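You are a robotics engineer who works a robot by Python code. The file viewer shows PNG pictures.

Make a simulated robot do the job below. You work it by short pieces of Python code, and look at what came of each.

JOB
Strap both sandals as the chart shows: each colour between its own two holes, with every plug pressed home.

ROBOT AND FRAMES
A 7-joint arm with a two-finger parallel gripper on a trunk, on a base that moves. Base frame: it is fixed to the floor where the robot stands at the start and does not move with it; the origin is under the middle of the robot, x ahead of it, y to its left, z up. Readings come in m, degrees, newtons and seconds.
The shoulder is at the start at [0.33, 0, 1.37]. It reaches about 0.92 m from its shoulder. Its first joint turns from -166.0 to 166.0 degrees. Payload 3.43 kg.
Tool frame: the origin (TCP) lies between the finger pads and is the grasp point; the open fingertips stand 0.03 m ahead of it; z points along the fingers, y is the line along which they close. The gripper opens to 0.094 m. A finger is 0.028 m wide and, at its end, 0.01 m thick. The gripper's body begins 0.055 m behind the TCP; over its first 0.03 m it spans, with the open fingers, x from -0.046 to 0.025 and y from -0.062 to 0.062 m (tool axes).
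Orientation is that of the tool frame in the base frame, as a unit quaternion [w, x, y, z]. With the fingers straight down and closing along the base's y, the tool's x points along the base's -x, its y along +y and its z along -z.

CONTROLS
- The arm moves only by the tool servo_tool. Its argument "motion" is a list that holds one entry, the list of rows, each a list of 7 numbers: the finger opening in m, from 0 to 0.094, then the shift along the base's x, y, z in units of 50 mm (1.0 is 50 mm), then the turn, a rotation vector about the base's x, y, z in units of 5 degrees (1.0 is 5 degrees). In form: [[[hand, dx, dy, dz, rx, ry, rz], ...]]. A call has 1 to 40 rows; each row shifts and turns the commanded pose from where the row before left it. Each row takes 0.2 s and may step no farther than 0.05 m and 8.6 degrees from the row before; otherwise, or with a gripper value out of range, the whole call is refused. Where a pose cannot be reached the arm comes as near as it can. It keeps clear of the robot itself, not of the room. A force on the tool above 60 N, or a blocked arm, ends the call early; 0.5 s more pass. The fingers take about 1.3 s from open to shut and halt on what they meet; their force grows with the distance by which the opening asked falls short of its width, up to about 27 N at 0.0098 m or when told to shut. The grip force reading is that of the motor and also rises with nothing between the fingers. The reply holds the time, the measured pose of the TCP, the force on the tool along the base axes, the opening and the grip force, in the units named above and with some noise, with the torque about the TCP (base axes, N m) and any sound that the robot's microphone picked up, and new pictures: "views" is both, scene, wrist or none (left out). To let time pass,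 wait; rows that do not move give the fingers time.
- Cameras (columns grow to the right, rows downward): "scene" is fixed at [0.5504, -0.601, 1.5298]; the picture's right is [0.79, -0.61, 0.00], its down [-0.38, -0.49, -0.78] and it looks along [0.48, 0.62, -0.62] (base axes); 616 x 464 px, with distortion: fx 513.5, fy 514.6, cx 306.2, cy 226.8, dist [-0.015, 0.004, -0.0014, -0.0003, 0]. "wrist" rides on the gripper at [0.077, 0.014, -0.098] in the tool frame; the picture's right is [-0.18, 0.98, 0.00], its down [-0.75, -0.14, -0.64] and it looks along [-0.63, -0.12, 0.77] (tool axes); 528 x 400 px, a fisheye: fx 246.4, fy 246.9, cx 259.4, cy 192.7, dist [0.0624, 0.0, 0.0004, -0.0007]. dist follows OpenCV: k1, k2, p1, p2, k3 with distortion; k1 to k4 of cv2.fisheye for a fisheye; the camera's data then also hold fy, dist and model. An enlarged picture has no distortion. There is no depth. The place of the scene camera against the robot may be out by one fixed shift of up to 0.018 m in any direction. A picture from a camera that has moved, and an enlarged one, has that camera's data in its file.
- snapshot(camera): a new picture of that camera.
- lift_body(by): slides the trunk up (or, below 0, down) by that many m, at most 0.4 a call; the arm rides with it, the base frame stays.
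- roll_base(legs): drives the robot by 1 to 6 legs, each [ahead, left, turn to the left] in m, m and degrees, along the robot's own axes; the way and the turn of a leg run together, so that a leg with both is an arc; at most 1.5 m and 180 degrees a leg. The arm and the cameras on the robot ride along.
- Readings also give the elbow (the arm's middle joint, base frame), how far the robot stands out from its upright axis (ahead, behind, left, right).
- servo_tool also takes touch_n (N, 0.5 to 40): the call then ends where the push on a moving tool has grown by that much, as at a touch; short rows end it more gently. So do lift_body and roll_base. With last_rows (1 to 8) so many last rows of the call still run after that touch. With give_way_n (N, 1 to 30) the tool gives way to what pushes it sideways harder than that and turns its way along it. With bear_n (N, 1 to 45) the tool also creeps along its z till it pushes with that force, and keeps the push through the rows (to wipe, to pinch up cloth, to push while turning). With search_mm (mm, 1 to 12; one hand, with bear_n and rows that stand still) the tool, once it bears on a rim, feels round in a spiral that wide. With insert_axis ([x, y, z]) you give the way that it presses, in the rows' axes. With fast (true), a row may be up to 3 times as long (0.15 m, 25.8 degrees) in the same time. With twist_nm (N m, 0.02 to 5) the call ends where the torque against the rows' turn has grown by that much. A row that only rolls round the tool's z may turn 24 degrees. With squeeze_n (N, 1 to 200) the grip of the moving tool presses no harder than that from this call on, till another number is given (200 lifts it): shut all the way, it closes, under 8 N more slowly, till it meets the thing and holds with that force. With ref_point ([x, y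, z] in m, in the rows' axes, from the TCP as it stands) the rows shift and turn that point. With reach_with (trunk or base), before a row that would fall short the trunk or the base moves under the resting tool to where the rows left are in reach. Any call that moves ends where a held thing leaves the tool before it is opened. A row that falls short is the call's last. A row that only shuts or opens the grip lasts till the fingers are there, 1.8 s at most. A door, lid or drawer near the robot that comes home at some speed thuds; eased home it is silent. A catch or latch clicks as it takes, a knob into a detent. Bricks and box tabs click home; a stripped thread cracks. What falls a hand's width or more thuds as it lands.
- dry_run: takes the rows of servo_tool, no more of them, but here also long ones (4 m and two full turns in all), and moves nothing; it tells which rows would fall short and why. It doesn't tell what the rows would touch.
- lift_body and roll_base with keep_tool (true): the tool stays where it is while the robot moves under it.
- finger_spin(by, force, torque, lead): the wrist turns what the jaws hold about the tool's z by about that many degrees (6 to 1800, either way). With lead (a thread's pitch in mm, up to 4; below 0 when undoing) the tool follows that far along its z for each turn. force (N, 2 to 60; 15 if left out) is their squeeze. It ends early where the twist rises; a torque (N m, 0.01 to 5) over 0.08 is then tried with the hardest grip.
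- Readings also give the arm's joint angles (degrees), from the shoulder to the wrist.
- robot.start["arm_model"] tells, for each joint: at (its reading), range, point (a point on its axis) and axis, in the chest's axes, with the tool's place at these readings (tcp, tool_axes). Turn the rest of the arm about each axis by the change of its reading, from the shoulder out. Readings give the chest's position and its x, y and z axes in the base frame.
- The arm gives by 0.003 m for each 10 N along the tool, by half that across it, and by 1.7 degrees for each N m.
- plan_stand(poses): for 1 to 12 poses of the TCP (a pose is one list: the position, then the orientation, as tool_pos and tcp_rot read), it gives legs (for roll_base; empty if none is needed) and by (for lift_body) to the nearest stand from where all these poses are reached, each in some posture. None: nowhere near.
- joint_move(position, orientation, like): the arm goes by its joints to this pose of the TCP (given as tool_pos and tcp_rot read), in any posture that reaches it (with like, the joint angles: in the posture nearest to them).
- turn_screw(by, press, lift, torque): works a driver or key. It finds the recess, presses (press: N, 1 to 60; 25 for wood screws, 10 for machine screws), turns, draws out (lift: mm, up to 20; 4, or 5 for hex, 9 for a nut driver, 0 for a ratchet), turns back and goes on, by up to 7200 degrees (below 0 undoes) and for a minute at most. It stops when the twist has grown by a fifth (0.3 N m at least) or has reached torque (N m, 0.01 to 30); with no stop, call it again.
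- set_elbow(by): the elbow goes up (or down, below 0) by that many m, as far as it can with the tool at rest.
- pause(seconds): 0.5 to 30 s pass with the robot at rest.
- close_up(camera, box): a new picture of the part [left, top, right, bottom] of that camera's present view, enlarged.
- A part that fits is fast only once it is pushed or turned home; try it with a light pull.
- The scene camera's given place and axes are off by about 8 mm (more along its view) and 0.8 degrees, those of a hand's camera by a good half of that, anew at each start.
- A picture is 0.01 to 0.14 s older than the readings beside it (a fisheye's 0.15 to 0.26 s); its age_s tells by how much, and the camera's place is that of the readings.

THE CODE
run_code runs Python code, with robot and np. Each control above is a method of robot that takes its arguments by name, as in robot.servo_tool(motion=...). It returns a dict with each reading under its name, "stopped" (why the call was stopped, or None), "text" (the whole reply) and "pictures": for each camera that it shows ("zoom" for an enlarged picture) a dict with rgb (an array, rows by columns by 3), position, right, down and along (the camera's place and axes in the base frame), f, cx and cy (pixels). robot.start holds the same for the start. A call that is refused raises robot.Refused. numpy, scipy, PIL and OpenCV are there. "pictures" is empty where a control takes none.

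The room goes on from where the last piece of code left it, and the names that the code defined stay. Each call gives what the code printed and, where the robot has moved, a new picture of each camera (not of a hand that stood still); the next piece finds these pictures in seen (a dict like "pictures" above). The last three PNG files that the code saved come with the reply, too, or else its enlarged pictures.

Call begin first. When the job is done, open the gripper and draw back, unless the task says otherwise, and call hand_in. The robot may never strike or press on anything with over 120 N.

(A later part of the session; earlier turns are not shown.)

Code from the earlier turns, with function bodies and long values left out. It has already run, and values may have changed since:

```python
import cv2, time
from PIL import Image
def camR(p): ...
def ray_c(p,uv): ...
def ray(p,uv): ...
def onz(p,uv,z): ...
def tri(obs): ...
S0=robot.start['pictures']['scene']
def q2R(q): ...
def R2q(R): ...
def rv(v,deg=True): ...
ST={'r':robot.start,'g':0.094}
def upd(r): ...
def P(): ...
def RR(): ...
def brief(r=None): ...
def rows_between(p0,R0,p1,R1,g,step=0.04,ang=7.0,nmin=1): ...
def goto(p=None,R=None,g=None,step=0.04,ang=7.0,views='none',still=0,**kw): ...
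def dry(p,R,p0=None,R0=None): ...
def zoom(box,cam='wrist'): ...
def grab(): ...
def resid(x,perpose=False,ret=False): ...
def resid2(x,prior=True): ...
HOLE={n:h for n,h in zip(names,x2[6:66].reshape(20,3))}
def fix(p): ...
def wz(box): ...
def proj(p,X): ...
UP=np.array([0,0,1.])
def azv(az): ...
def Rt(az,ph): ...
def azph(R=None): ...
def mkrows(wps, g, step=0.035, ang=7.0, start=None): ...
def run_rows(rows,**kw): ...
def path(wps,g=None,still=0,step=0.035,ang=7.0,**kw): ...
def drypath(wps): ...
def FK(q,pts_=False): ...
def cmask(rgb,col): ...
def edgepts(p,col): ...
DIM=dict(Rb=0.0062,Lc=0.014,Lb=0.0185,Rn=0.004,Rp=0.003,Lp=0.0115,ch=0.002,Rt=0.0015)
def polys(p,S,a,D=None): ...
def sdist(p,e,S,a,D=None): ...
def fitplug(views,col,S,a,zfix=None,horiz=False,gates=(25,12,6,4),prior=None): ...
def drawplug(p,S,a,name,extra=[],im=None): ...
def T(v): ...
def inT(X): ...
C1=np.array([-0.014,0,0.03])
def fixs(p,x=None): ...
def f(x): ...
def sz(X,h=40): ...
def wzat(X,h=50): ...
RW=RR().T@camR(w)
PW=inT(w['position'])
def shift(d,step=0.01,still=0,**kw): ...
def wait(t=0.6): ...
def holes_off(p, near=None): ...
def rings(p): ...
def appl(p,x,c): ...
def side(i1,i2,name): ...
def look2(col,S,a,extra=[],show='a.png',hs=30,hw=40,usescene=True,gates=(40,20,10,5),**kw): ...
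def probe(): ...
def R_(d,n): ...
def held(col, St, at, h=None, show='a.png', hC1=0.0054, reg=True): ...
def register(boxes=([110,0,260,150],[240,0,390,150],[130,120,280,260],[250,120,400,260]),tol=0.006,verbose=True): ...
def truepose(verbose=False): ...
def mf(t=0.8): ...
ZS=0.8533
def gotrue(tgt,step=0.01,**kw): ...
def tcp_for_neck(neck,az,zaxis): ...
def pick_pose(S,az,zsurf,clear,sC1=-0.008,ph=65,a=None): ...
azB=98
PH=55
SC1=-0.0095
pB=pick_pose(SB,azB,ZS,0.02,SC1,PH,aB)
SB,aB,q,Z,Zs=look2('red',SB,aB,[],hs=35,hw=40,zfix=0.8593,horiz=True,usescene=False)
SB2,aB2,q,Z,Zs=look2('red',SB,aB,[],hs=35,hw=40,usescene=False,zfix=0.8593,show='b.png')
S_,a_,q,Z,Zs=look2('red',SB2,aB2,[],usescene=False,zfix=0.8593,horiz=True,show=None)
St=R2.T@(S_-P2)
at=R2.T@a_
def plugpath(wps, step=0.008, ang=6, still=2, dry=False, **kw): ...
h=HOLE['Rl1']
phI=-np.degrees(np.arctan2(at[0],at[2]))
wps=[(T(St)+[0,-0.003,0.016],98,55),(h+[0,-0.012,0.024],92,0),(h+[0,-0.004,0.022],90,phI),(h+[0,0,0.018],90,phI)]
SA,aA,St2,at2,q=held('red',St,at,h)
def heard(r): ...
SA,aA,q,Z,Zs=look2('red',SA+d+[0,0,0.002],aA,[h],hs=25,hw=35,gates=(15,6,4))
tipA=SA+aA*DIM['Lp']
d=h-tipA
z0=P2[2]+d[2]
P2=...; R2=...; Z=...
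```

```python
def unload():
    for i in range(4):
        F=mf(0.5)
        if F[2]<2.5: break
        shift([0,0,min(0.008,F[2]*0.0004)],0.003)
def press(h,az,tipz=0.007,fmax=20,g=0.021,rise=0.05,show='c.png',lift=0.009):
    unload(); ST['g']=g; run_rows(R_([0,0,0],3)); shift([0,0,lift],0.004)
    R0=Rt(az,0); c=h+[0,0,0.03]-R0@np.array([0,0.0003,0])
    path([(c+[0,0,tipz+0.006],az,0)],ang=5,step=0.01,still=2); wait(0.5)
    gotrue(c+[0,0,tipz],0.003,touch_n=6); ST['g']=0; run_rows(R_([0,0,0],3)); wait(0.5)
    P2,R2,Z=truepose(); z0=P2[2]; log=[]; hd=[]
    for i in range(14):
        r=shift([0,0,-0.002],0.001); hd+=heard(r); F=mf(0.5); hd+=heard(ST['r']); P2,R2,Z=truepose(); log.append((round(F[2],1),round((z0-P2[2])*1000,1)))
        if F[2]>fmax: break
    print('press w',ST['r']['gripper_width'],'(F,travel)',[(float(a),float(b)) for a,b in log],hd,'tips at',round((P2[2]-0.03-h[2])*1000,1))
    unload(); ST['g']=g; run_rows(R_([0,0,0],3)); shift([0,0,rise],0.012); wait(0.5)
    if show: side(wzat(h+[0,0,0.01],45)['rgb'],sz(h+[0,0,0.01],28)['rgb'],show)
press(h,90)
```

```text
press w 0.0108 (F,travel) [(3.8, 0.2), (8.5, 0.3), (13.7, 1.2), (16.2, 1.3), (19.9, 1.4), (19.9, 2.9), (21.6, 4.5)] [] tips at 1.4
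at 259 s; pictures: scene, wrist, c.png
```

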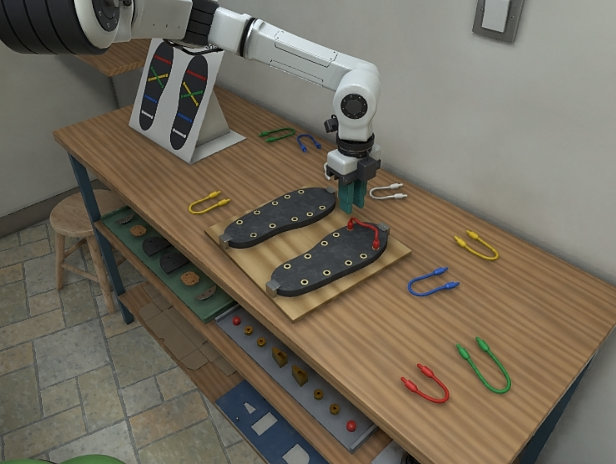

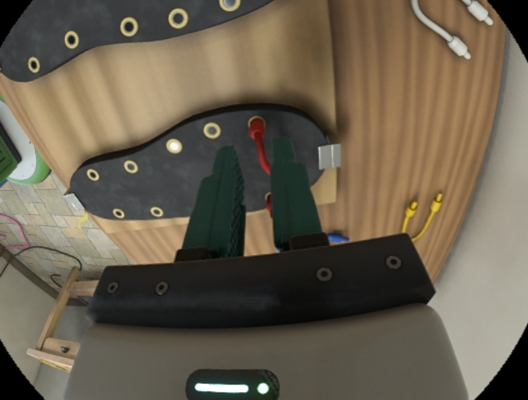

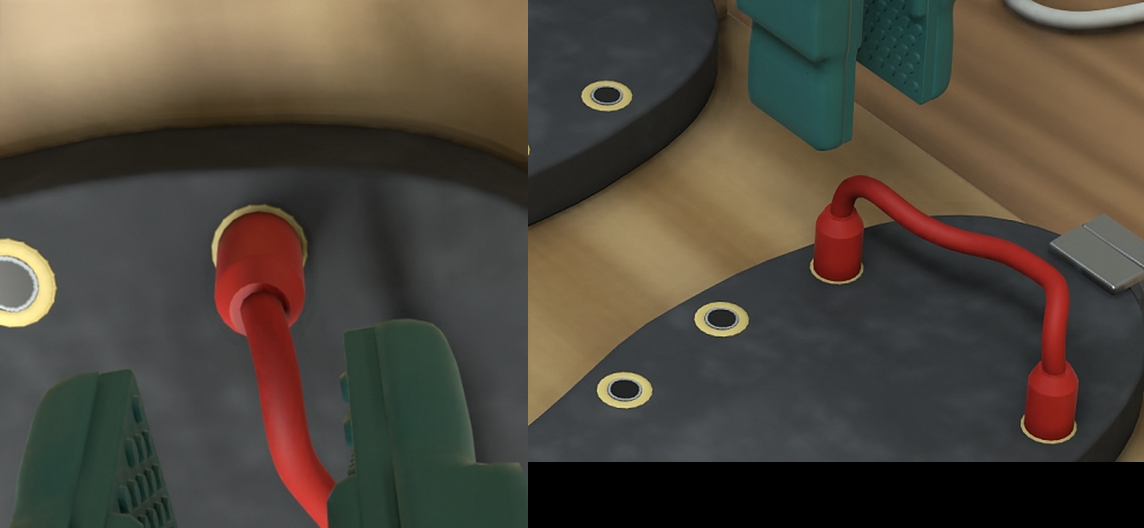

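```python
path([([1.05,0.0,1.0],90,0),([0.98,0.0,1.1],180,0)],g=0.03,still=2)
ZT=0.8205
S0f=fixs(S0)
CORD0={'R2':('red',[((402,378),(418,390)),((416,363),(432,373))]),
'G1':('green',[((457,345),(466,359)),((476,338),(487,353))]),
'B1':('blue',[((447,269),(434,273)),((459,284),(445,288))]),
'Y2':('yellow',[((454,236),(465,246)),((466,231),(478,240))]),
'W1':('white',[((403,184),(390,186)),((407,195),(394,196))]),
'W2':('white',[((329,179),(327,169)),((346,177),(342,168))]),
'B2':('blue',[((305,152),(302,146)),((321,149),(315,144))]),
'G2':('green',[((258,135),(269,132)),((265,140),(276,138))]),
'Y1':('yellow',[((222,191),(210,194)),((230,198),(218,201))])}
CORD={}; ims=[]
for k,(col,pl) in CORD0.items():
    out=[]
    cen=np.mean([onz(S0f,t,ZT+0.006) for t,n in pl],axis=0); Zs=sz(cen,36); im=Zs['rgb'].copy()
    for t,n in pl:
        tp,nk=onz(S0f,t,ZT+0.006),onz(S0f,n,ZT+0.006); a=(tp-nk)/np.linalg.norm(tp-nk)
        S,a,q,_=fitplug([Zs],col,(tp+nk)/2+a*0.003,a,zfix=ZT+0.006,horiz=True,gates=(14,8,4,3))
        out.append((S,a)); im=drawplug(Zs,S,a,None,im=im)
        print(k,S,round(np.degrees(np.arctan2(a[1],a[0])),1),q)
    CORD[k]=out; ims.append(cv2.resize(im,(400,300)))
Image.fromarray(np.vstack([np.hstack(ims[i:i+3]) for i in (0,3,6)])).save('a.png')
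```

```text
R2 [ 0.9601 -0.3381  0.8265] 92.5 (257, 0.45598666111328134)
R2 [ 0.9995 -0.3359  0.8265] 93.6 (251, 0.4731810818050518)
G1 [ 1.0769 -0.3489  0.8265] 73.1 (239, 0.7031073083398697)
G1 [ 1.1149 -0.3588  0.8265] 75.3 (230, 0.3767499190989695)
B1 [ 1.1993 -0.2017  0.8265] -11.0 (194, 0.9209208360146474)
B1 [ 1.1859 -0.2413  0.8265] -18.6 (213, 0.8006497195215418)
Y2 [ 1.2955 -0.1641  0.8265] 78.6 (164, 1.0014025020781752)
Y2 [ 1.333  -0.1646  0.8265] 88.0 (185, 0.46849838584831344)
W1 [1.3416 0.0588 0.8265] -20.8 (183, 1.1700209424055863)
W1 [1.3187 0.0223 0.8265] -33.1 (192, 1.3310952646069774)
W2 [1.2343 0.1901 0.8265] -119.9 (108, 0.7225042496882346)
W2 [1.2702 0.1719 0.8265] -118.4 (108, 1.188933740115751)
B2 [1.2674 0.3299 0.8265] -110.1 (81, 0.5980811361038628)
B2 [1.3078 0.318  0.8265] -106.3 (78, 1.403981825231072)
G2 [1.2249 0.4672 0.8265] 171.9 (138, 0.44361002928830856)
G2 [1.2223 0.43   0.8265] 160.1 (77, 0.9892996052661165)
Y1 [0.9811 0.2941 0.8265] 4.2 (175, 0.5485360325533118)
Y1 [0.9856 0.266  0.8265] -29.2 (49, 1.5597473331352765)
at 263 s; pictures: scene, wrist, a.png
```

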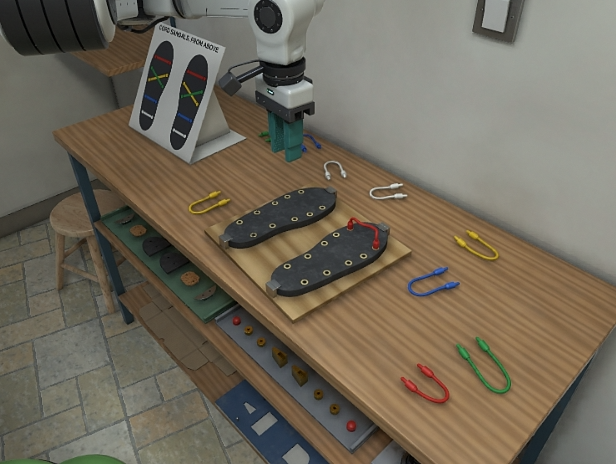

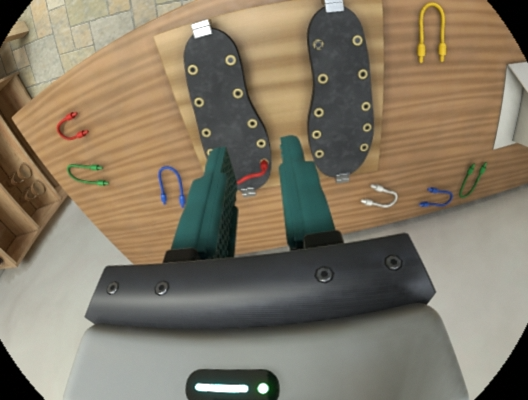

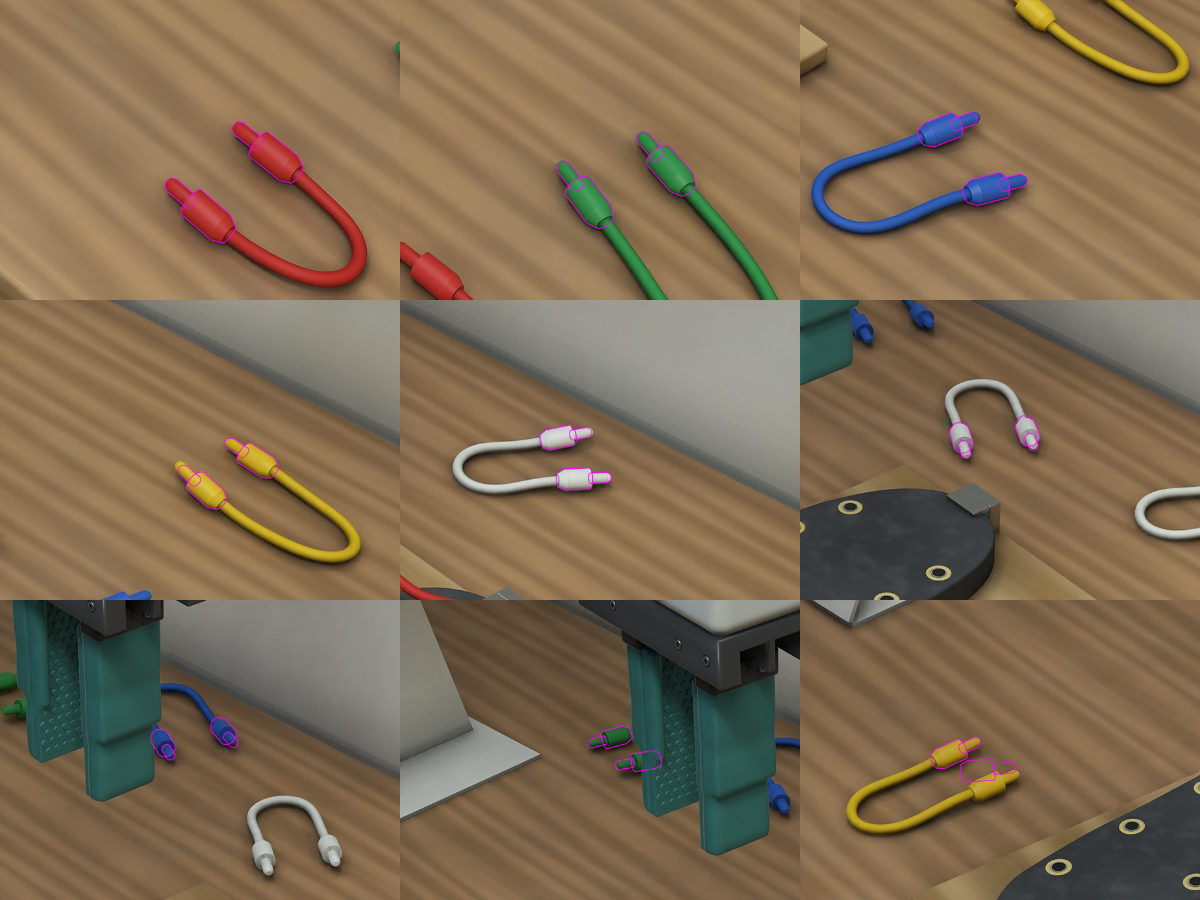

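```python
print('chart base',onz(S0f,[(190,163),(246,139),(128,126)],ZT),'wall',onz(S0f,[(616,305),(400,178),(250,103)],ZT),'edge',onz(S0f,[(54,131),(425,462),(616,311)],ZT))
o,dd=ray(S0f,[(225,48)]); b=onz(S0f,(190,163),ZT); t=(b[1]-o[1])/dd[0,1]; print('chart top',o+t*dd[0])
def armpts(q=None,ch=None):
    q=ST['r']['joint angles'] if q is None else q; ch=np.array(ST['r']['chest position']) if ch is None else ch
    Rch=np.array(ST['r']['chest axes']).T
    pos,R,pp=FK(q,True); return (Rch@np.vstack([pp,pos]).T).T+ch
def clearance():
    pp=armpts(); seg=np.vstack([np.linspace(pp[i],pp[i+1],12) for i in range(1,6)])
    lo,hi=np.array([0.97,0.46,0.8]),np.array([1.16,0.74,1.1])
    dch=np.linalg.norm(np.maximum(0,np.maximum(lo-seg,seg-hi)),axis=1).min()
    print('axis clearances: chart %.3f wall %.3f table %.3f'%(dch,1.39-seg[:,0].max(),seg[:,2].min()-ZT),'elbow',pp[3].round(2),'wrist',pp[5].round(2))
SA,aA=CORD['Y1'][0]
pA=pick_pose(SA,4,ZT,0.04,SC1,PH,aA)
wps=[([1.0,0.1,1.05],90,0),([0.98,0.2,1.0],4,20),(pA+[0,0,0.05],4,PH)]
drypath(wps+[(pA-[0,0,0.04],4,PH)])
path(wps,g=0.024,still=2); brief(); clearance()
```

```text
chart base [[1.0002 0.4645 0.8205]
 [1.1814 0.4828 0.8205]
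 [0.953  0.7576 0.8205]] wall [[ 1.3844 -0.4546  0.8205]
 [ 1.376   0.0842  0.8205]
 [ 1.3133  0.6691  0.8205]] edge [[ 0.7738  0.8593  0.8205]
 [ 0.8905 -0.4406  0.8205]
 [ 1.3702 -0.4619  0.8205]]
chart top [1.1352 0.4645 1.0869]
19 every row is in reach
t 269.9 pos [0.9566, 0.2944, 0.9411] q [-0.016, 0.885, 0.029, 0.465] F [0.0, 0.3, -0.5] w 0.0238 gf 0.0 J [-122.0, 76.1, 127.3, 113.3, -23.4, -10.3, 140.2] stop None
axis clearances: chart 0.215 wall 0.546 table 0.199 elbow [0.52 0.32 1.26] wrist [0.79 0.28 1.06]
at 270 s; pictures: scene, wrist
```

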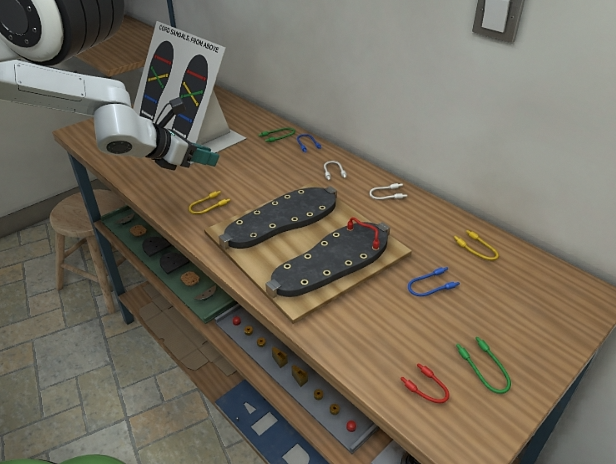

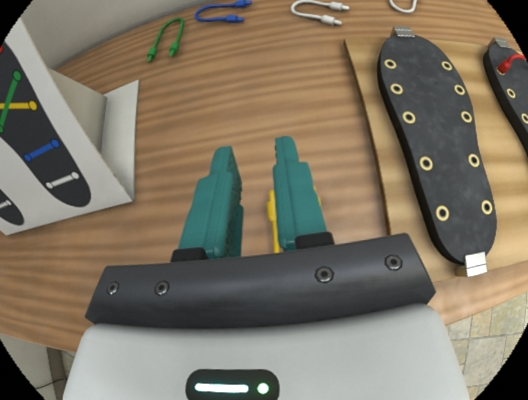

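```python
def rawpose():
    Z=wz([215,115,300,200]); R2=camR(Z)@RW.T; return Z['position']-R2@PW,R2,Z
def fit_in_tool(col,S,a,zs,P2,R2,Z,gates=(60,30,12,6,4)):
    return fitplug([Z],col,S,a,zfix=zs+0.006,horiz=True,gates=gates)[:3]
def pick(col,S,a,zs,az=None,ph=55,sC1=-0.0095,g=0.023,onsole=False,show='a.png'):
    global St,at
    pose=(lambda: truepose()) if onsole else rawpose
    az0=azph()[0]
    def near(x): return x+360*np.round((az0-x)/360)
    fixaz=az is not None
    az=near(np.degrees(np.arctan2(a[1],a[0]))) if az is None else az
    r=path([(pick_pose(S,az,zs,0.016,sC1,ph,a),az,ph)],g=g,step=0.012,still=2,touch_n=None) if False else path([(pick_pose(S,az,zs,0.016,sC1,ph,a),az,ph)],g=g,step=0.012,still=2)
    wait(0.5); P2,R2,Z=pose()
    if onsole: Z=appl(wzat(S,42),*ST['reg'])
    else: Z=wzat(S,42)
    S1,a1,q=fit_in_tool(col,S,a,zs,P2,R2,Z); i1=drawplug(Z,S1,a1,None)
    print('hover fit',S1,'moved',((S1-S)*1000).round(1),round(np.degrees(np.arctan2(a1[1],a1[0])),1),q)
    if q[0]<150 or q[1]>2.2 or np.linalg.norm(S1-S)>0.008:
        Image.fromarray(i1).save(show); raise RuntimeError('bad fit')
    if not fixaz: az=near(np.degrees(np.arctan2(a1[1],a1[0])))
    d=pick_pose(S1,az,zs,0.012,sC1,ph,a1)-P2
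    path([(P()+d,az,ph)],still=1); wait(0.5); P2,R2,Z=pose()
    d=pick_pose(S1,az,zs,0.005,sC1,ph,a1)-P2
    shift(d,0.002,touch_n=3); r=shift([0,0,-0.010],0.001,touch_n=2.5); wait(0.5)
    P2,R2,Z=pose(); Z=wz([215,115,300,200]); Z=appl(Z,*ST['reg']) if onsole else Z
    e=(P2+R2@C1)[2]-zs; print('C1 height at touch',round(e*1000,1),r['stopped'] is not None)
    zs2=zs if onsole else zs+e+0.0002
    S2,a2,q=fitplug([Z],col,S1,a1,zfix=zs2+0.006,horiz=True,gates=(30,12,6,4))[:3]
    s_now=((P2+R2@C1)-S2)@a2; lat=(R2.T@(S2-a2*0.009-P2))[1]
    print('touch fit s(C1)',round(s_now*1000,1),'lateral',round(lat*1000,1),q)
    if abs(e)>0.003 or q[1]>2.2 or q[0]<150:
        side(i1,drawplug(Z,S2,a2,None),show); raise RuntimeError('not down')
    corr=a2*(sC1-s_now)+R2[:,1]*(lat+0.0004)
    if np.linalg.norm(corr)>0.0012:
        shift([0,0,0.002]); shift([corr[0],corr[1],0]); shift([0,0,-0.005],0.001,touch_n=2.5); wait(0.5)
        P2,R2,Z=pose(); Z=wz([215,115,300,200]); Z=appl(Z,*ST['reg']) if onsole else Z
        e=(P2+R2@C1)[2]-zs; zs2=zs if onsole else zs+e+0.0002
        S2,a2,q=fitplug([Z],col,S2,a2,zfix=zs2+0.006,horiz=True,gates=(30,12,6,4))[:3]
        print('again: s(C1)',round(((P2+R2@C1)-S2)@a2*1000,1),'lateral',round((R2.T@(S2-a2*0.009-P2))[1]*1000,1),q)
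    i2=drawplug(Z,S2,a2,None)
    St=R2.T@(S2-P2); at=R2.T@a2; St[1]=-0.0005; at[1]=0; at/=np.linalg.norm(at)
    shift([0,0,0.0007]); ST['g']=0; run_rows(R_([0,0,0],3)); wait(0.5)
    print('grip',ST['r']['gripper_width'],St,at)
    St=St-R2.T@UP*0.0004
    side(i1,i2,show)
    if not 0.009<ST['r']['gripper_width']<0.0125: raise RuntimeError('grip width')
pick('yellow',SA,aA,ZT)
shift([0,0,0.03],0.008); wait(0.5)
S_,a_,St2,at2,q=held('yellow',St,at,None,show='b.png',reg=False); print(St2,at2,q); brief()
```

```text
hover fit [0.9786 0.2949 0.8265] moved [-2.5  0.8 -0. ] 1.9 (632, 0.8567203186216399)
STOPPED stopped in row 7: the force on the tool changed by as much as was asked; the commanded pose now lies on the row's line, as far along as the tool got
C1 height at touch -0.4 True
touch fit s(C1) -9.4 lateral 0.4 (669, 1.0790702018328817)
grip 0.0109 [-0.0036 -0.0005  0.0341] [0.5781 0.     0.816 ]
[-0.004  -0.0007  0.0341] [ 0.6041 -0.0101  0.7969] (498, 1.0474858081230551)
t 281.6 pos [0.9521, 0.2963, 0.8791] q [-0.01, 0.887, 0.013, 0.462] F [-0.3, -0.8, -0.4] w 0.0109 gf 27.2 J [-119.6, 71.0, 131.3, 103.8, -15.8, -4.1, 137.7] stop None
at 282 s; pictures: scene, wrist, a.png, b.png
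```

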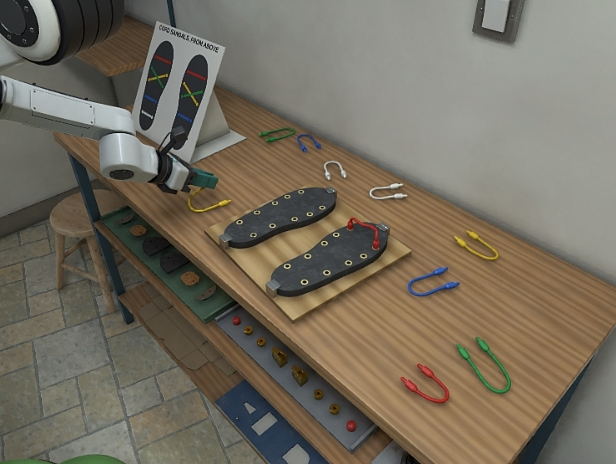

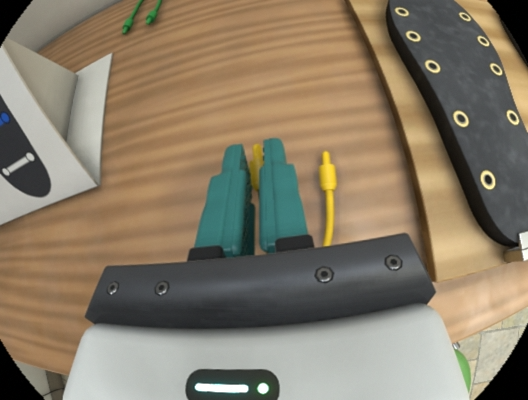

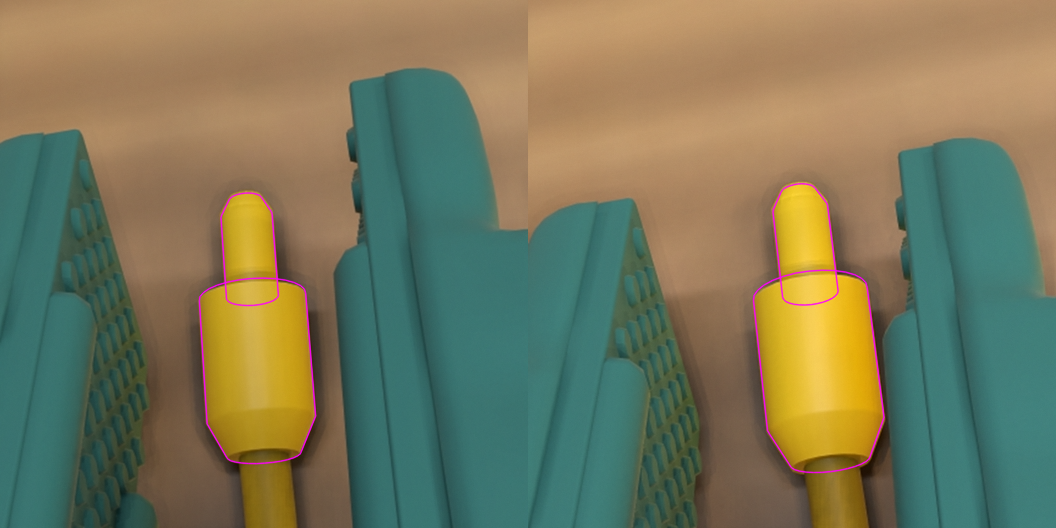

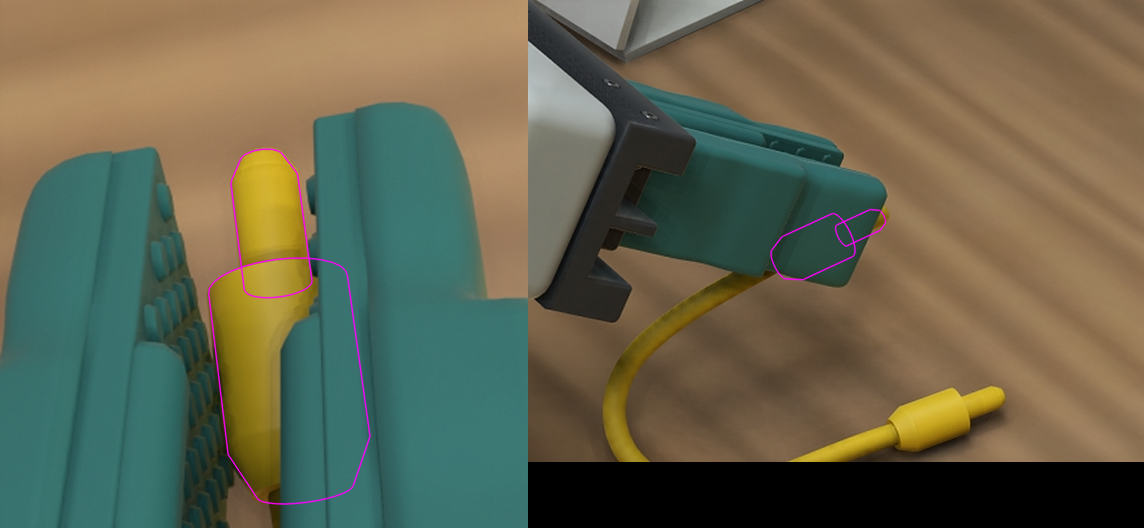

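```python
wps=[(P()+[0,0,0.17],2,55),([1.0,0.15,1.07],10,0),([1.02,0.05,1.05],150,-5),([1.02,-0.08,1.02],270,-35)]
drypath(wps+[([1.049,-0.118,0.885],270,-35)])
r=path(wps,still=3); brief(); clearance(); wait(1.5)
Image.fromarray(sz(T(St)-[0,0,0.04],55)['rgb']).save('a.png')
```

```text
29 every row is in reach
t 293.9 pos [1.0236, -0.0796, 1.0186] q [0.21, -0.671, 0.68, 0.208] F [0.3, 0.0, 0.2] w 0.0109 gf 27.0 J [-27.0, 74.1, 104.7, 106.9, -65.9, -115.3, -172.2] stop None
axis clearances: chart 0.366 wall 0.327 table 0.310 elbow [1.02 0.13 1.26] wrist [ 1.02 -0.19  1.19]
at 295 s; pictures: scene, wrist, a.png
```

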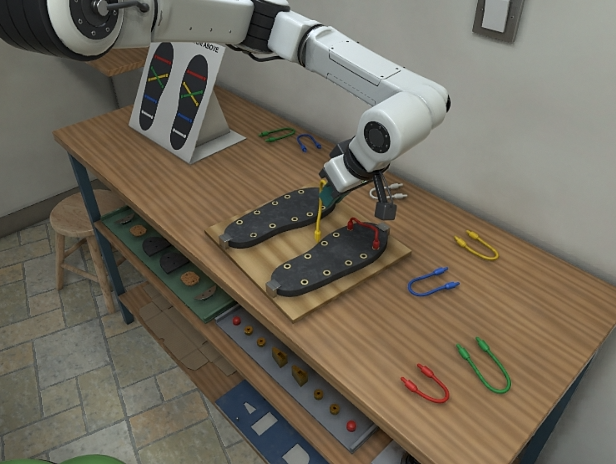

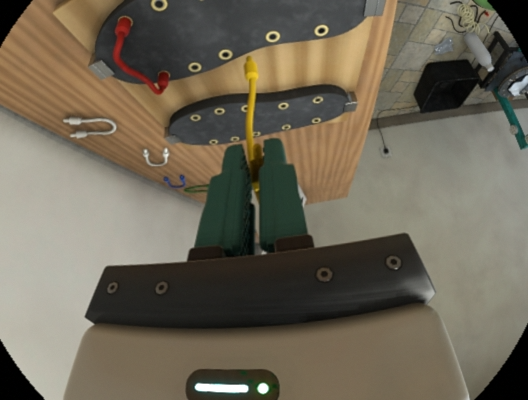

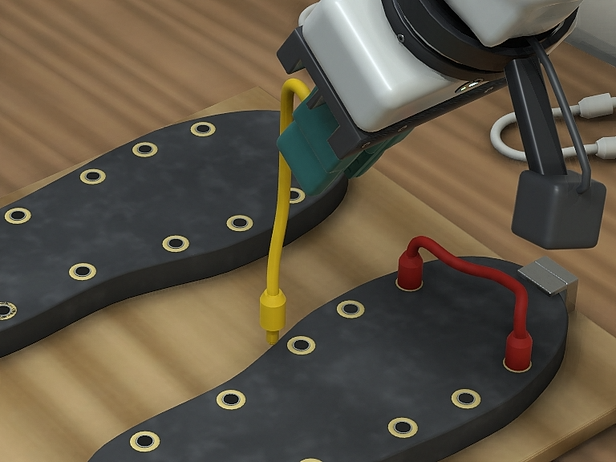

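```python
plugpath([(T(St)+[0,0,-0.01],255,-35)]); brief(); wait(1.5)
def hanging(col,drop,off=0.02):
    g=T(St)-UP*drop-azv(azph()[0])*off
    Zs=sz(g,40); Z=wzat(g,55)
    m=cmask(Zs['rgb'],col); n,lab,st,_=cv2.connectedComponentsWithStats(m)
    u=proj(Zs,g+UP*0.03); 
    k=min(range(1,n),key=lambda k: (np.min(np.hypot(*(np.array(np.nonzero(lab==k))[::-1]-u[:,None])))+1e3*(st[k,4]<800)))
    ys_,xs_=np.nonzero(lab==k); uv=(xs_[ys_>=ys_.max()-1].mean(),ys_.max()-2)
    o,d=ray(Zs,uv); d=d[0]; t=((g-o)[:2]@d[:2])/(d[:2]@d[:2]); tip=o+t*d
    best=None
    for dt in (-0.02,-0.01,0,0.01,0.02):
        try: S,a,q,_=fitplug([Z,Zs],col,tip+d*dt+UP*0.0115,-UP,gates=(30,12,6,4))
        except Exception as e: continue
        if best is None or q[0]>best[2][0]: best=(S,a,q)
    S,a,q=best; side(drawplug(Z,S,a,None),drawplug(Zs,S,a,None),'a.png')
    print('hang offset',((S-T(St))*1000).round(1),a,q); return S,a
SB,aB=hanging('yellow',0.075)
```

```text
t 296.5 pos [1.0182, -0.078, 1.0091] q [0.241, -0.58, 0.756, 0.184] F [-0.7, 1.1, 0.6] w 0.0109 gf 26.4 J [-23.4, 81.1, 113.3, 111.9, -65.1, -106.8, -168.2] stop None
hang offset [   4.4   23.5 -109.6] [-0.0032  0.0072 -1.    ] (435, 0.6613832931723486)
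at 298 s; pictures: scene, wrist, a.png
```

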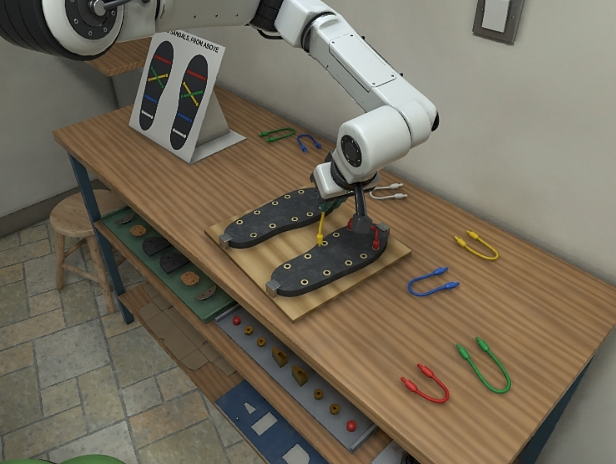

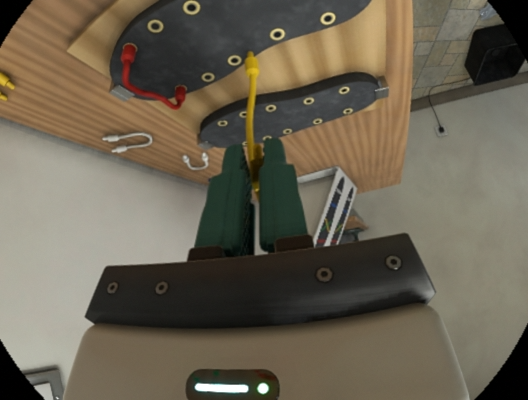

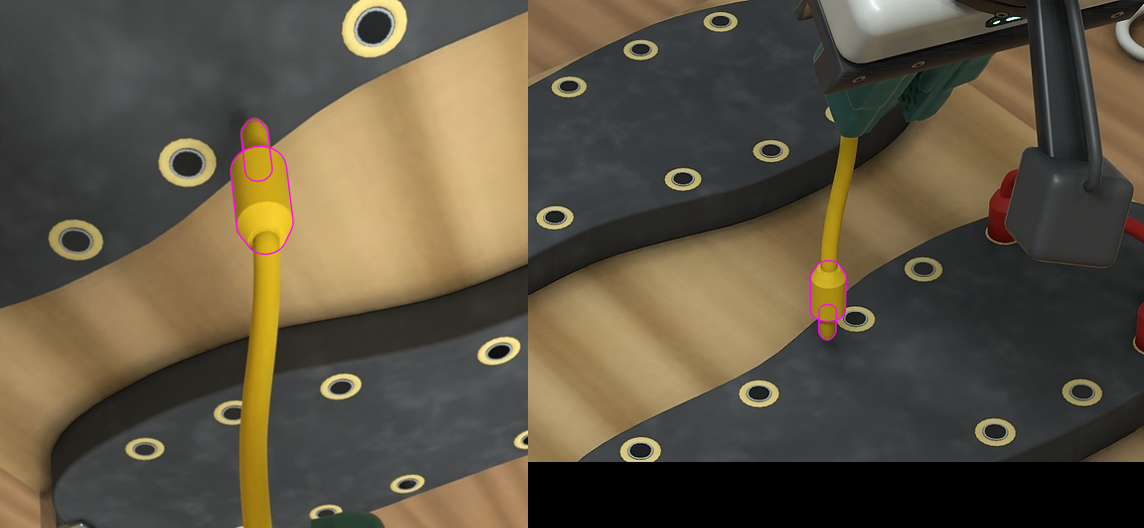

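```python
h=HOLE['Rr3']; tipB=SB+aB*DIM['Lp']; off=T(St)-tipB
s0=np.array([1.005,-0.033,ZS])+off
wps=[(s0+[0,0,0.008],255,-35)]
plugpath(wps,still=4)
wps=[(s0,255,-35),(s0+[0,-0.012,-0.004],255,-35),(s0+[0,-0.024,-0.013],255,-35),(s0+[0,-0.036,-0.028],255,-35),(s0+[0.01,-0.06,-0.06],255,-35),(h+[0,-0.01,0.035],255,-35),(h+[0,0,0.022],255,-35)]
plugpath(wps,step=0.006); wait(0.6); brief()
SA,aA,St2,at2,q=held('yellow',St,at,h); tipA=SA+aA*DIM['Lp']; print(St2,at2,(tipA-h)*1000,aA,q)
Image.fromarray(sz([1.03,-0.06,0.87],45)['rgb']).save('b.png')
```

```text
t 306.6 pos [1.0416, -0.1166, 0.9039] q [0.235, -0.581, 0.757, 0.183] F [-0.5, 0.0, -0.3] w 0.0109 gf 27.5 J [-15.4, 71.0, 117.2, 92.7, -57.5, -98.6, -163.4] stop None
reg ['Rl4', 'Rr2', 'Rr3', 'Rr4', 'Rr5'] [ 0.02  0.05  0.05 -1.34  2.04  0.93] rms 0.032
[-0.0038 -0.0008  0.0341] [ 0.6172 -0.0043  0.7868] [-1.5261  1.2021 11.2651] [-0.0182 -0.0597 -0.998 ] (476, 1.757026727705461)
at 307 s; pictures: scene, wrist, a.png, b.png
```

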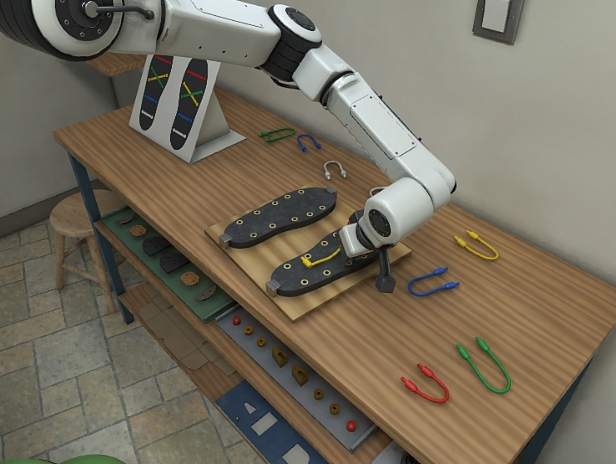

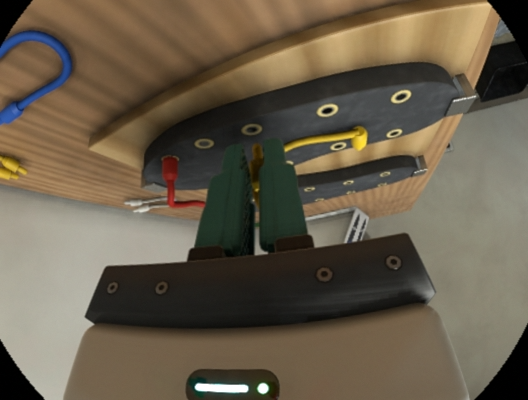

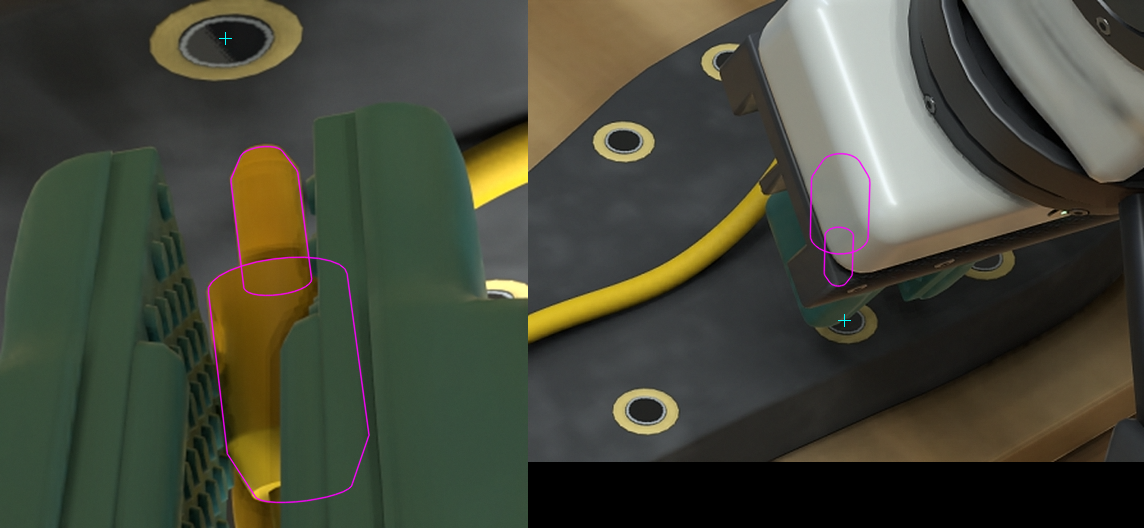

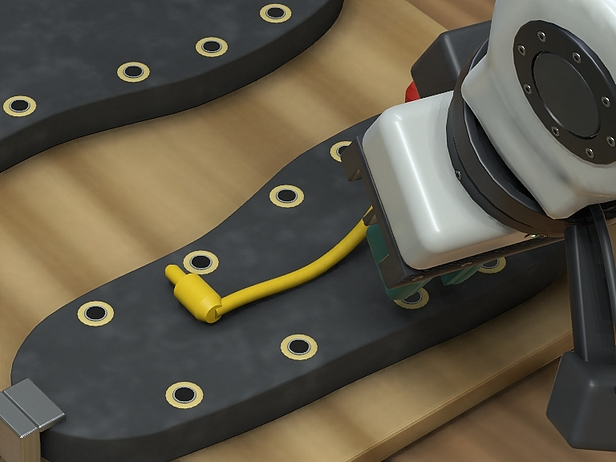

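```python
def held(col,St,at,h=None,show='a.png',reg=True):
    x,c=register(verbose=False) if reg else (np.zeros(6),P())
    Zraw=wz([222,125,292,195])
    Rtool=camR(Zraw)@RW.T; Ptool=Zraw['position']-Rtool@PW
    n0=np.array([at[2],0,-at[0]])
    def prior(S,a):
        s=Rtool.T@(S-Ptool); b=Rtool.T@a
        return np.r_[np.ones(60)*((s-St)@n0)*1000*2.0,np.ones(60)*(b@n0)*120]
    S,a,q,_=fitplug([Zraw],col,Ptool+Rtool@St,Rtool@at,prior=prior,gates=(20,10,5))
    St2,at2=Rtool.T@(S-Ptool),Rtool.T@a
    Z=appl(Zraw,x,c); R2=camR(Z)@RW.T; P2=Z['position']-R2@PW
    S,a=P2+R2@St2,R2@at2
    ST['true']=(P2,R2)
    if show: side(drawplug(Z,S,a,None,[] if h is None else [h]),drawplug(sz(S,25),S,a,None,[] if h is None else [h]),show)
    return S,a,St2,at2,q
def insert(col,h,fmax=14,fit=True):
    def tipnow():
        if fit:
            SA,aA,St2,at2,q=held(col,St,at,h)
            if np.linalg.norm(St2-St)>0.003: print(St2,St,at2,at,q); raise RuntimeError('plug moved in hand')
        else:
            P2,R2,Z=truepose(); ST['true']=(P2,R2); SA,aA=P2+R2@St,R2@at
            side(drawplug(Z,SA,aA,None,[h]),drawplug(sz(SA,25),SA,aA,None,[h]),'a.png')
        return SA+aA*DIM['Lp']
    t=tipnow(); d=h-t; print('tip',((t-h)*1000).round(1),'rings',ST['nreg'])
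    shift([d[0],d[1],d[2]+0.003],0.003); wait(0.5)
    for k in range(3):
        t=tipnow(); d=h-t; print('tip',((t-h)*1000).round(1),'rings',ST['nreg'])
        if np.hypot(d[0],d[1])<0.0008: break
        shift([d[0],d[1],0]); wait(0.5)
    z0=ST['true'][0][2]+d[2]; log=[];hd=[]
    shift([d[0],d[1],min(d[2]+0.0005,-0.0005)],0.0015)
    for i in range(12):
        r=shift([0,0,-0.002],0.001); hd+=heard(r); F=mf(0.5); hd+=heard(ST['r']); P2,R2,Z=truepose()
        dep=(z0-P2[2])*1000; log.append((round(float(F[2]),1),round(float(dep),1)))
        if F[2]>fmax or (dep<2.5 and F[2]>7): break
    print('insert (F,depth)',log,hd,'F',F)
    side(Z['rgb'],sz(h,20)['rgb'],'b.png')
    if dep<4.5: raise RuntimeError('not in')
    return hd
insert('yellow',h)
press(h,255,fmax=16.5)
```

```text
tip [-1.3  1.7 11.2] rings 5
tip [-0.5 -0.7  2.6] rings 2
tip [0.4 0.3 2.2] rings 2
insert (F,depth) [(-0.4, 0.6), (1.0, 2.4), (2.9, 3.2), (3.5, 4.4), (5.5, 5.9), (8.6, 7.5), (12.8, 8.0), (18.4, 7.7)] [] F [-1.04  2.26 18.41]
!! heard: snap
press w 0.0105 (F,travel) [(4.3, -0.4), (11.1, 0.3), (8.6, 1.7), (8.9, 3.9), (13.6, 4.1), (19.1, 4.1)] ['heard: snap'] tips at 2.5
at 339 s; pictures: scene, wrist, a.png, b.png, c.png
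```

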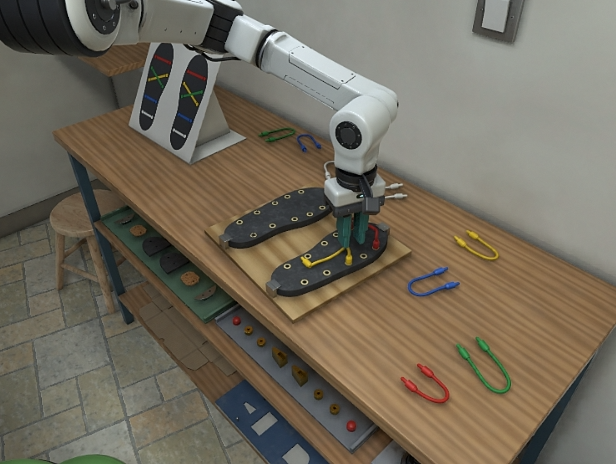

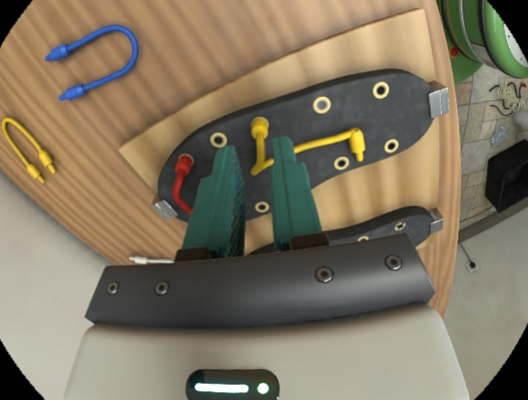

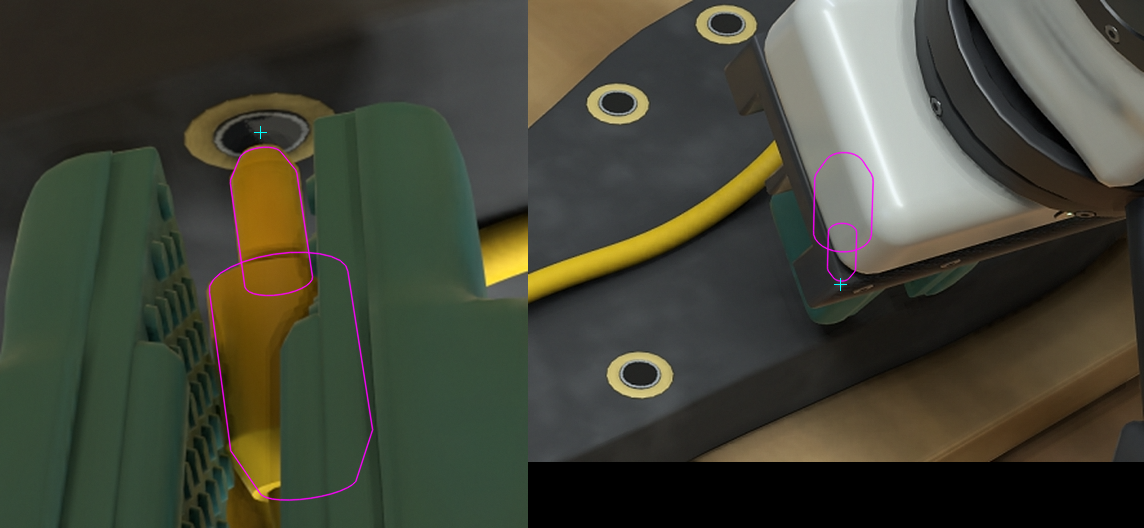

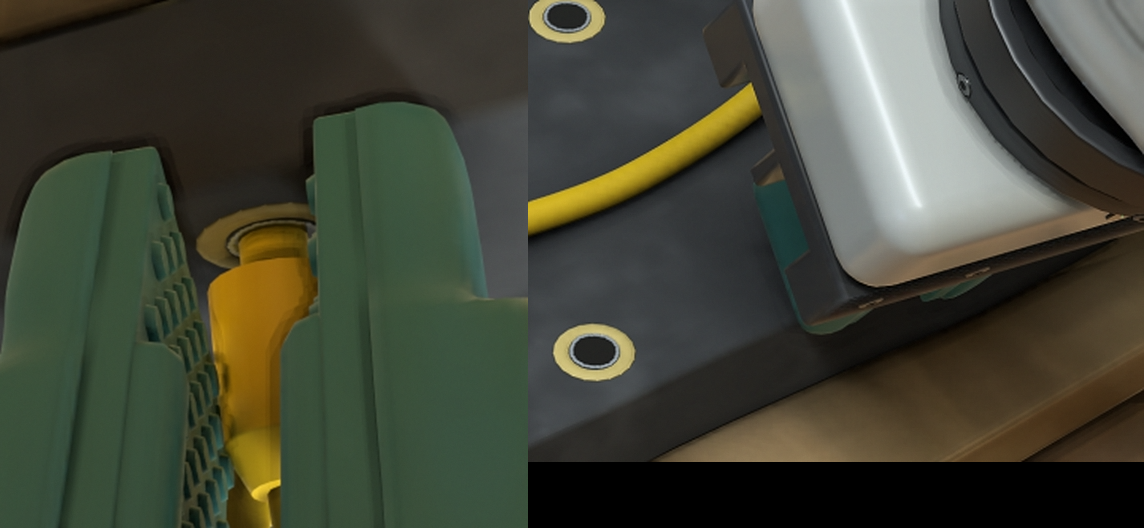

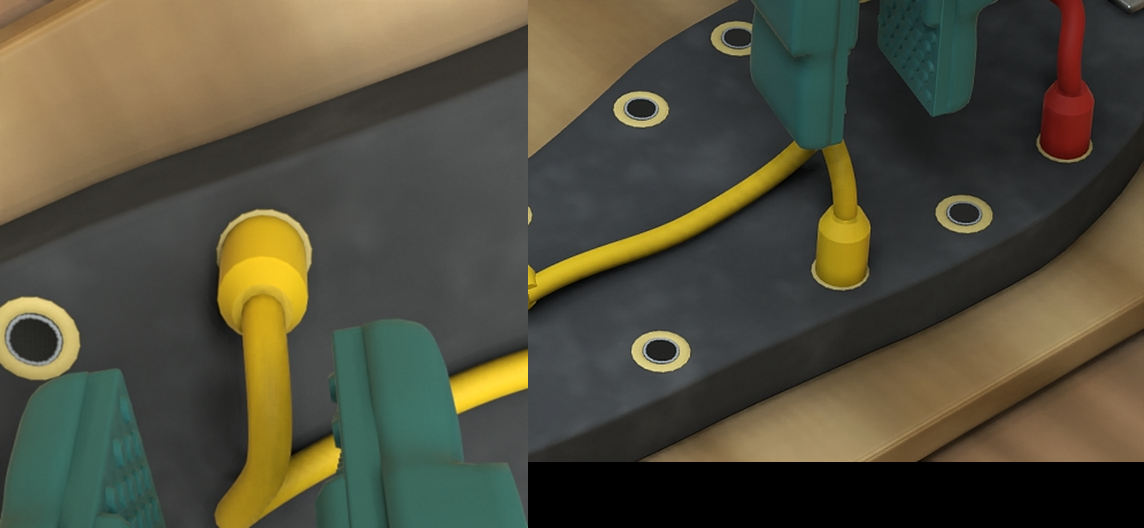

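```python
def azof(a,ref=None):
    ref=azph()[0] if ref is None else ref
    x=np.degrees(np.arctan2(a[1],a[0])); return x+360*np.round((ref-x)/360)
def findplug(col,S,az,zs,span=0.012,daz=(0,-25,25),views='both'):
    x,c=register(verbose=False); Z=appl(wzat(S,50),x,c); Zs=sz(S,28); V=[Z,Zs] if views=='both' else [Z]
    best=None
    for dx,dy in ((0,0),(span,0),(-span,0),(0,span),(0,-span)):
        for da in daz:
            try: S1,a1,q,_=fitplug(V,col,np.array([S[0]+dx,S[1]+dy,zs+0.006]),azv(az+da),zfix=zs+0.006,horiz=True,gates=(30,12,5,3))
            except Exception: continue
            sc=q[0]/(1+max(q[1],0))
            if best is None or sc>best[3]: best=(S1,a1,q,sc)
        if best and best[2][0]>400 and best[2][1]<1.2: break
    S1,a1,q,_=best; side(drawplug(Z,S1,a1,None),drawplug(Zs,S1,a1,None),'a.png')
    print('plug',S1,round(azof(a1),1),q); return S1,a1
def topgrab(S,a,zs,flip=False,g=0.022,onsole=True):
    az=azof(-a if flip else a); tg=np.array(S)+a*0.003; tg[2]=zs+0.03+0.0012
    path([([tg[0],tg[1],max(P()[2],tg[2]+0.03)],az,0),(tg+[0,0,0.018],az,0)],g=g,still=2,step=0.015); wait(0.5)
    if onsole: gotrue(tg+[0,0,0.014]); wait(0.5); r=gotrue(tg,0.002,touch_n=3)
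    else: r=shift(tg-P(),0.002,touch_n=3)
    if r['stopped']: print('top grasp touched at tips',round((P()[2]-0.03-zs)*1000,1)); shift([0,0,0.0007])
    ST['g']=0; run_rows(R_([0,0,0],3)); wait(0.5); print('top grip',ST['r']['gripper_width'])
    if not 0.009<ST['r']['gripper_width']<0.0128: raise RuntimeError('grip width')
def tcp_top(S,az,zs,hgt):
    p=np.array([S[0],S[1],0.])+azv(az)*0.003; p[2]=zs+0.0312+hgt; return p
def setdown(g=0.022,rise=0.035):
    shift([0,0,-0.012],0.001,touch_n=2.5); shift([0,0,0.0004]); wait(0.5)
    ST['g']=g; run_rows(R_([0,0,0],3)); shift([0,0,rise],0.008); wait(0.5)
path([(P()+[0,0,0.02],255,0),([0.99,-0.05,0.96],90,0),([0.988,-0.045,0.925],90,0)],g=0.035,still=2); wait(0.5)
SB,aB=findplug('yellow',[0.985,-0.042,0.8593],90,ZS)
```

```text
plug [ 0.983  -0.0462  0.8592] 87.0 (624, 0.8310940238392098)
at 346 s; pictures: scene, wrist, a.png
```

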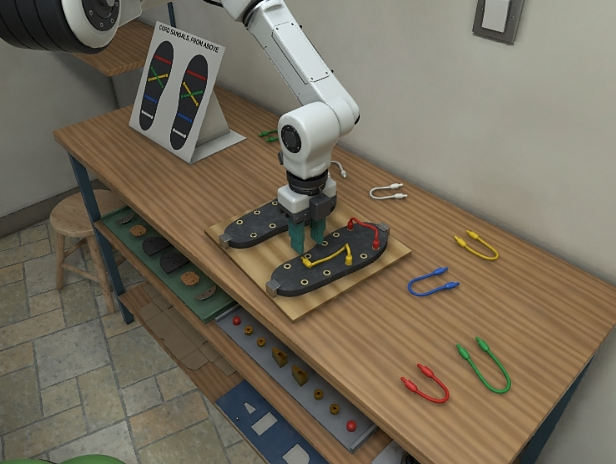

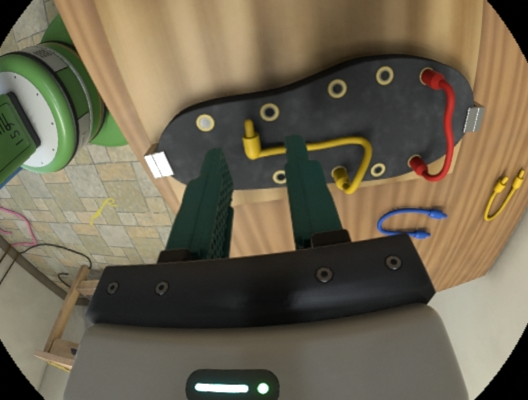

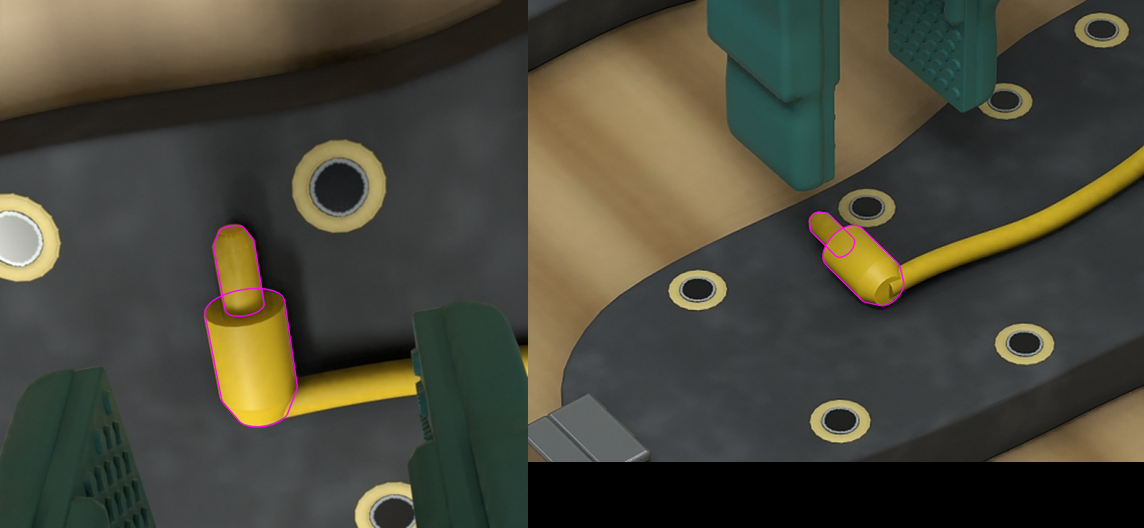

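```python
topgrab(SB,aB,ZS)
path([(P()+[0,0,0.012],90,0),(tcp_top([0.99,-0.01],105,ZS,0.014),105,0),(tcp_top([0.992,-0.034],105,ZS,0.006),105,0)],step=0.008,still=2); print(mf())
Image.fromarray(sz([1.02,-0.06,0.87],38)['rgb']).save('b.png')
setdown()
SB,aB=findplug('yellow',[0.992,-0.034],105,ZS)
Image.fromarray(sz([1.02,-0.06,0.87],38)['rgb']).save('c.png')
```

```text
top grip 0.0106
[-0.15  0.31  0.  ]
STOPPED stopped in row 9: the force on the tool changed by as much as was asked; the commanded pose now lies on the row's line, as far along as the tool got
Traceback (most recent call last):
  File "code54", line 5, in <module>
    SB,aB=findplug('yellow',[0.992,-0.034],105,ZS)
          ~~~~~~~~^^^^^^^^^^^^^^^^^^^^^^^^^^^^^^^^
  File "code53", line 5, in findplug
    x,c=register(verbose=False); Z=appl(wzat(S,50),x,c); Zs=sz(S,28); V=[Z,Zs] if views=='both' else [Z]
                                        ~~~~^^^^^^
  File "code22", line 26, in wzat
    uv=proj(w,X); u=np.clip(uv[0],h,528-h); v=np.clip(uv[1],h,400-h)
  File "code11", line 28, in proj
    X=np.atleast_2d(X); Xc=(X-p['position'])@camR(p)
                            ~^~~~~~~~~~~~~~
ValueError: operands could not be broadcast together with shapes (1,2) (3,)
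at 362 s; pictures: scene, wrist, b.png
```

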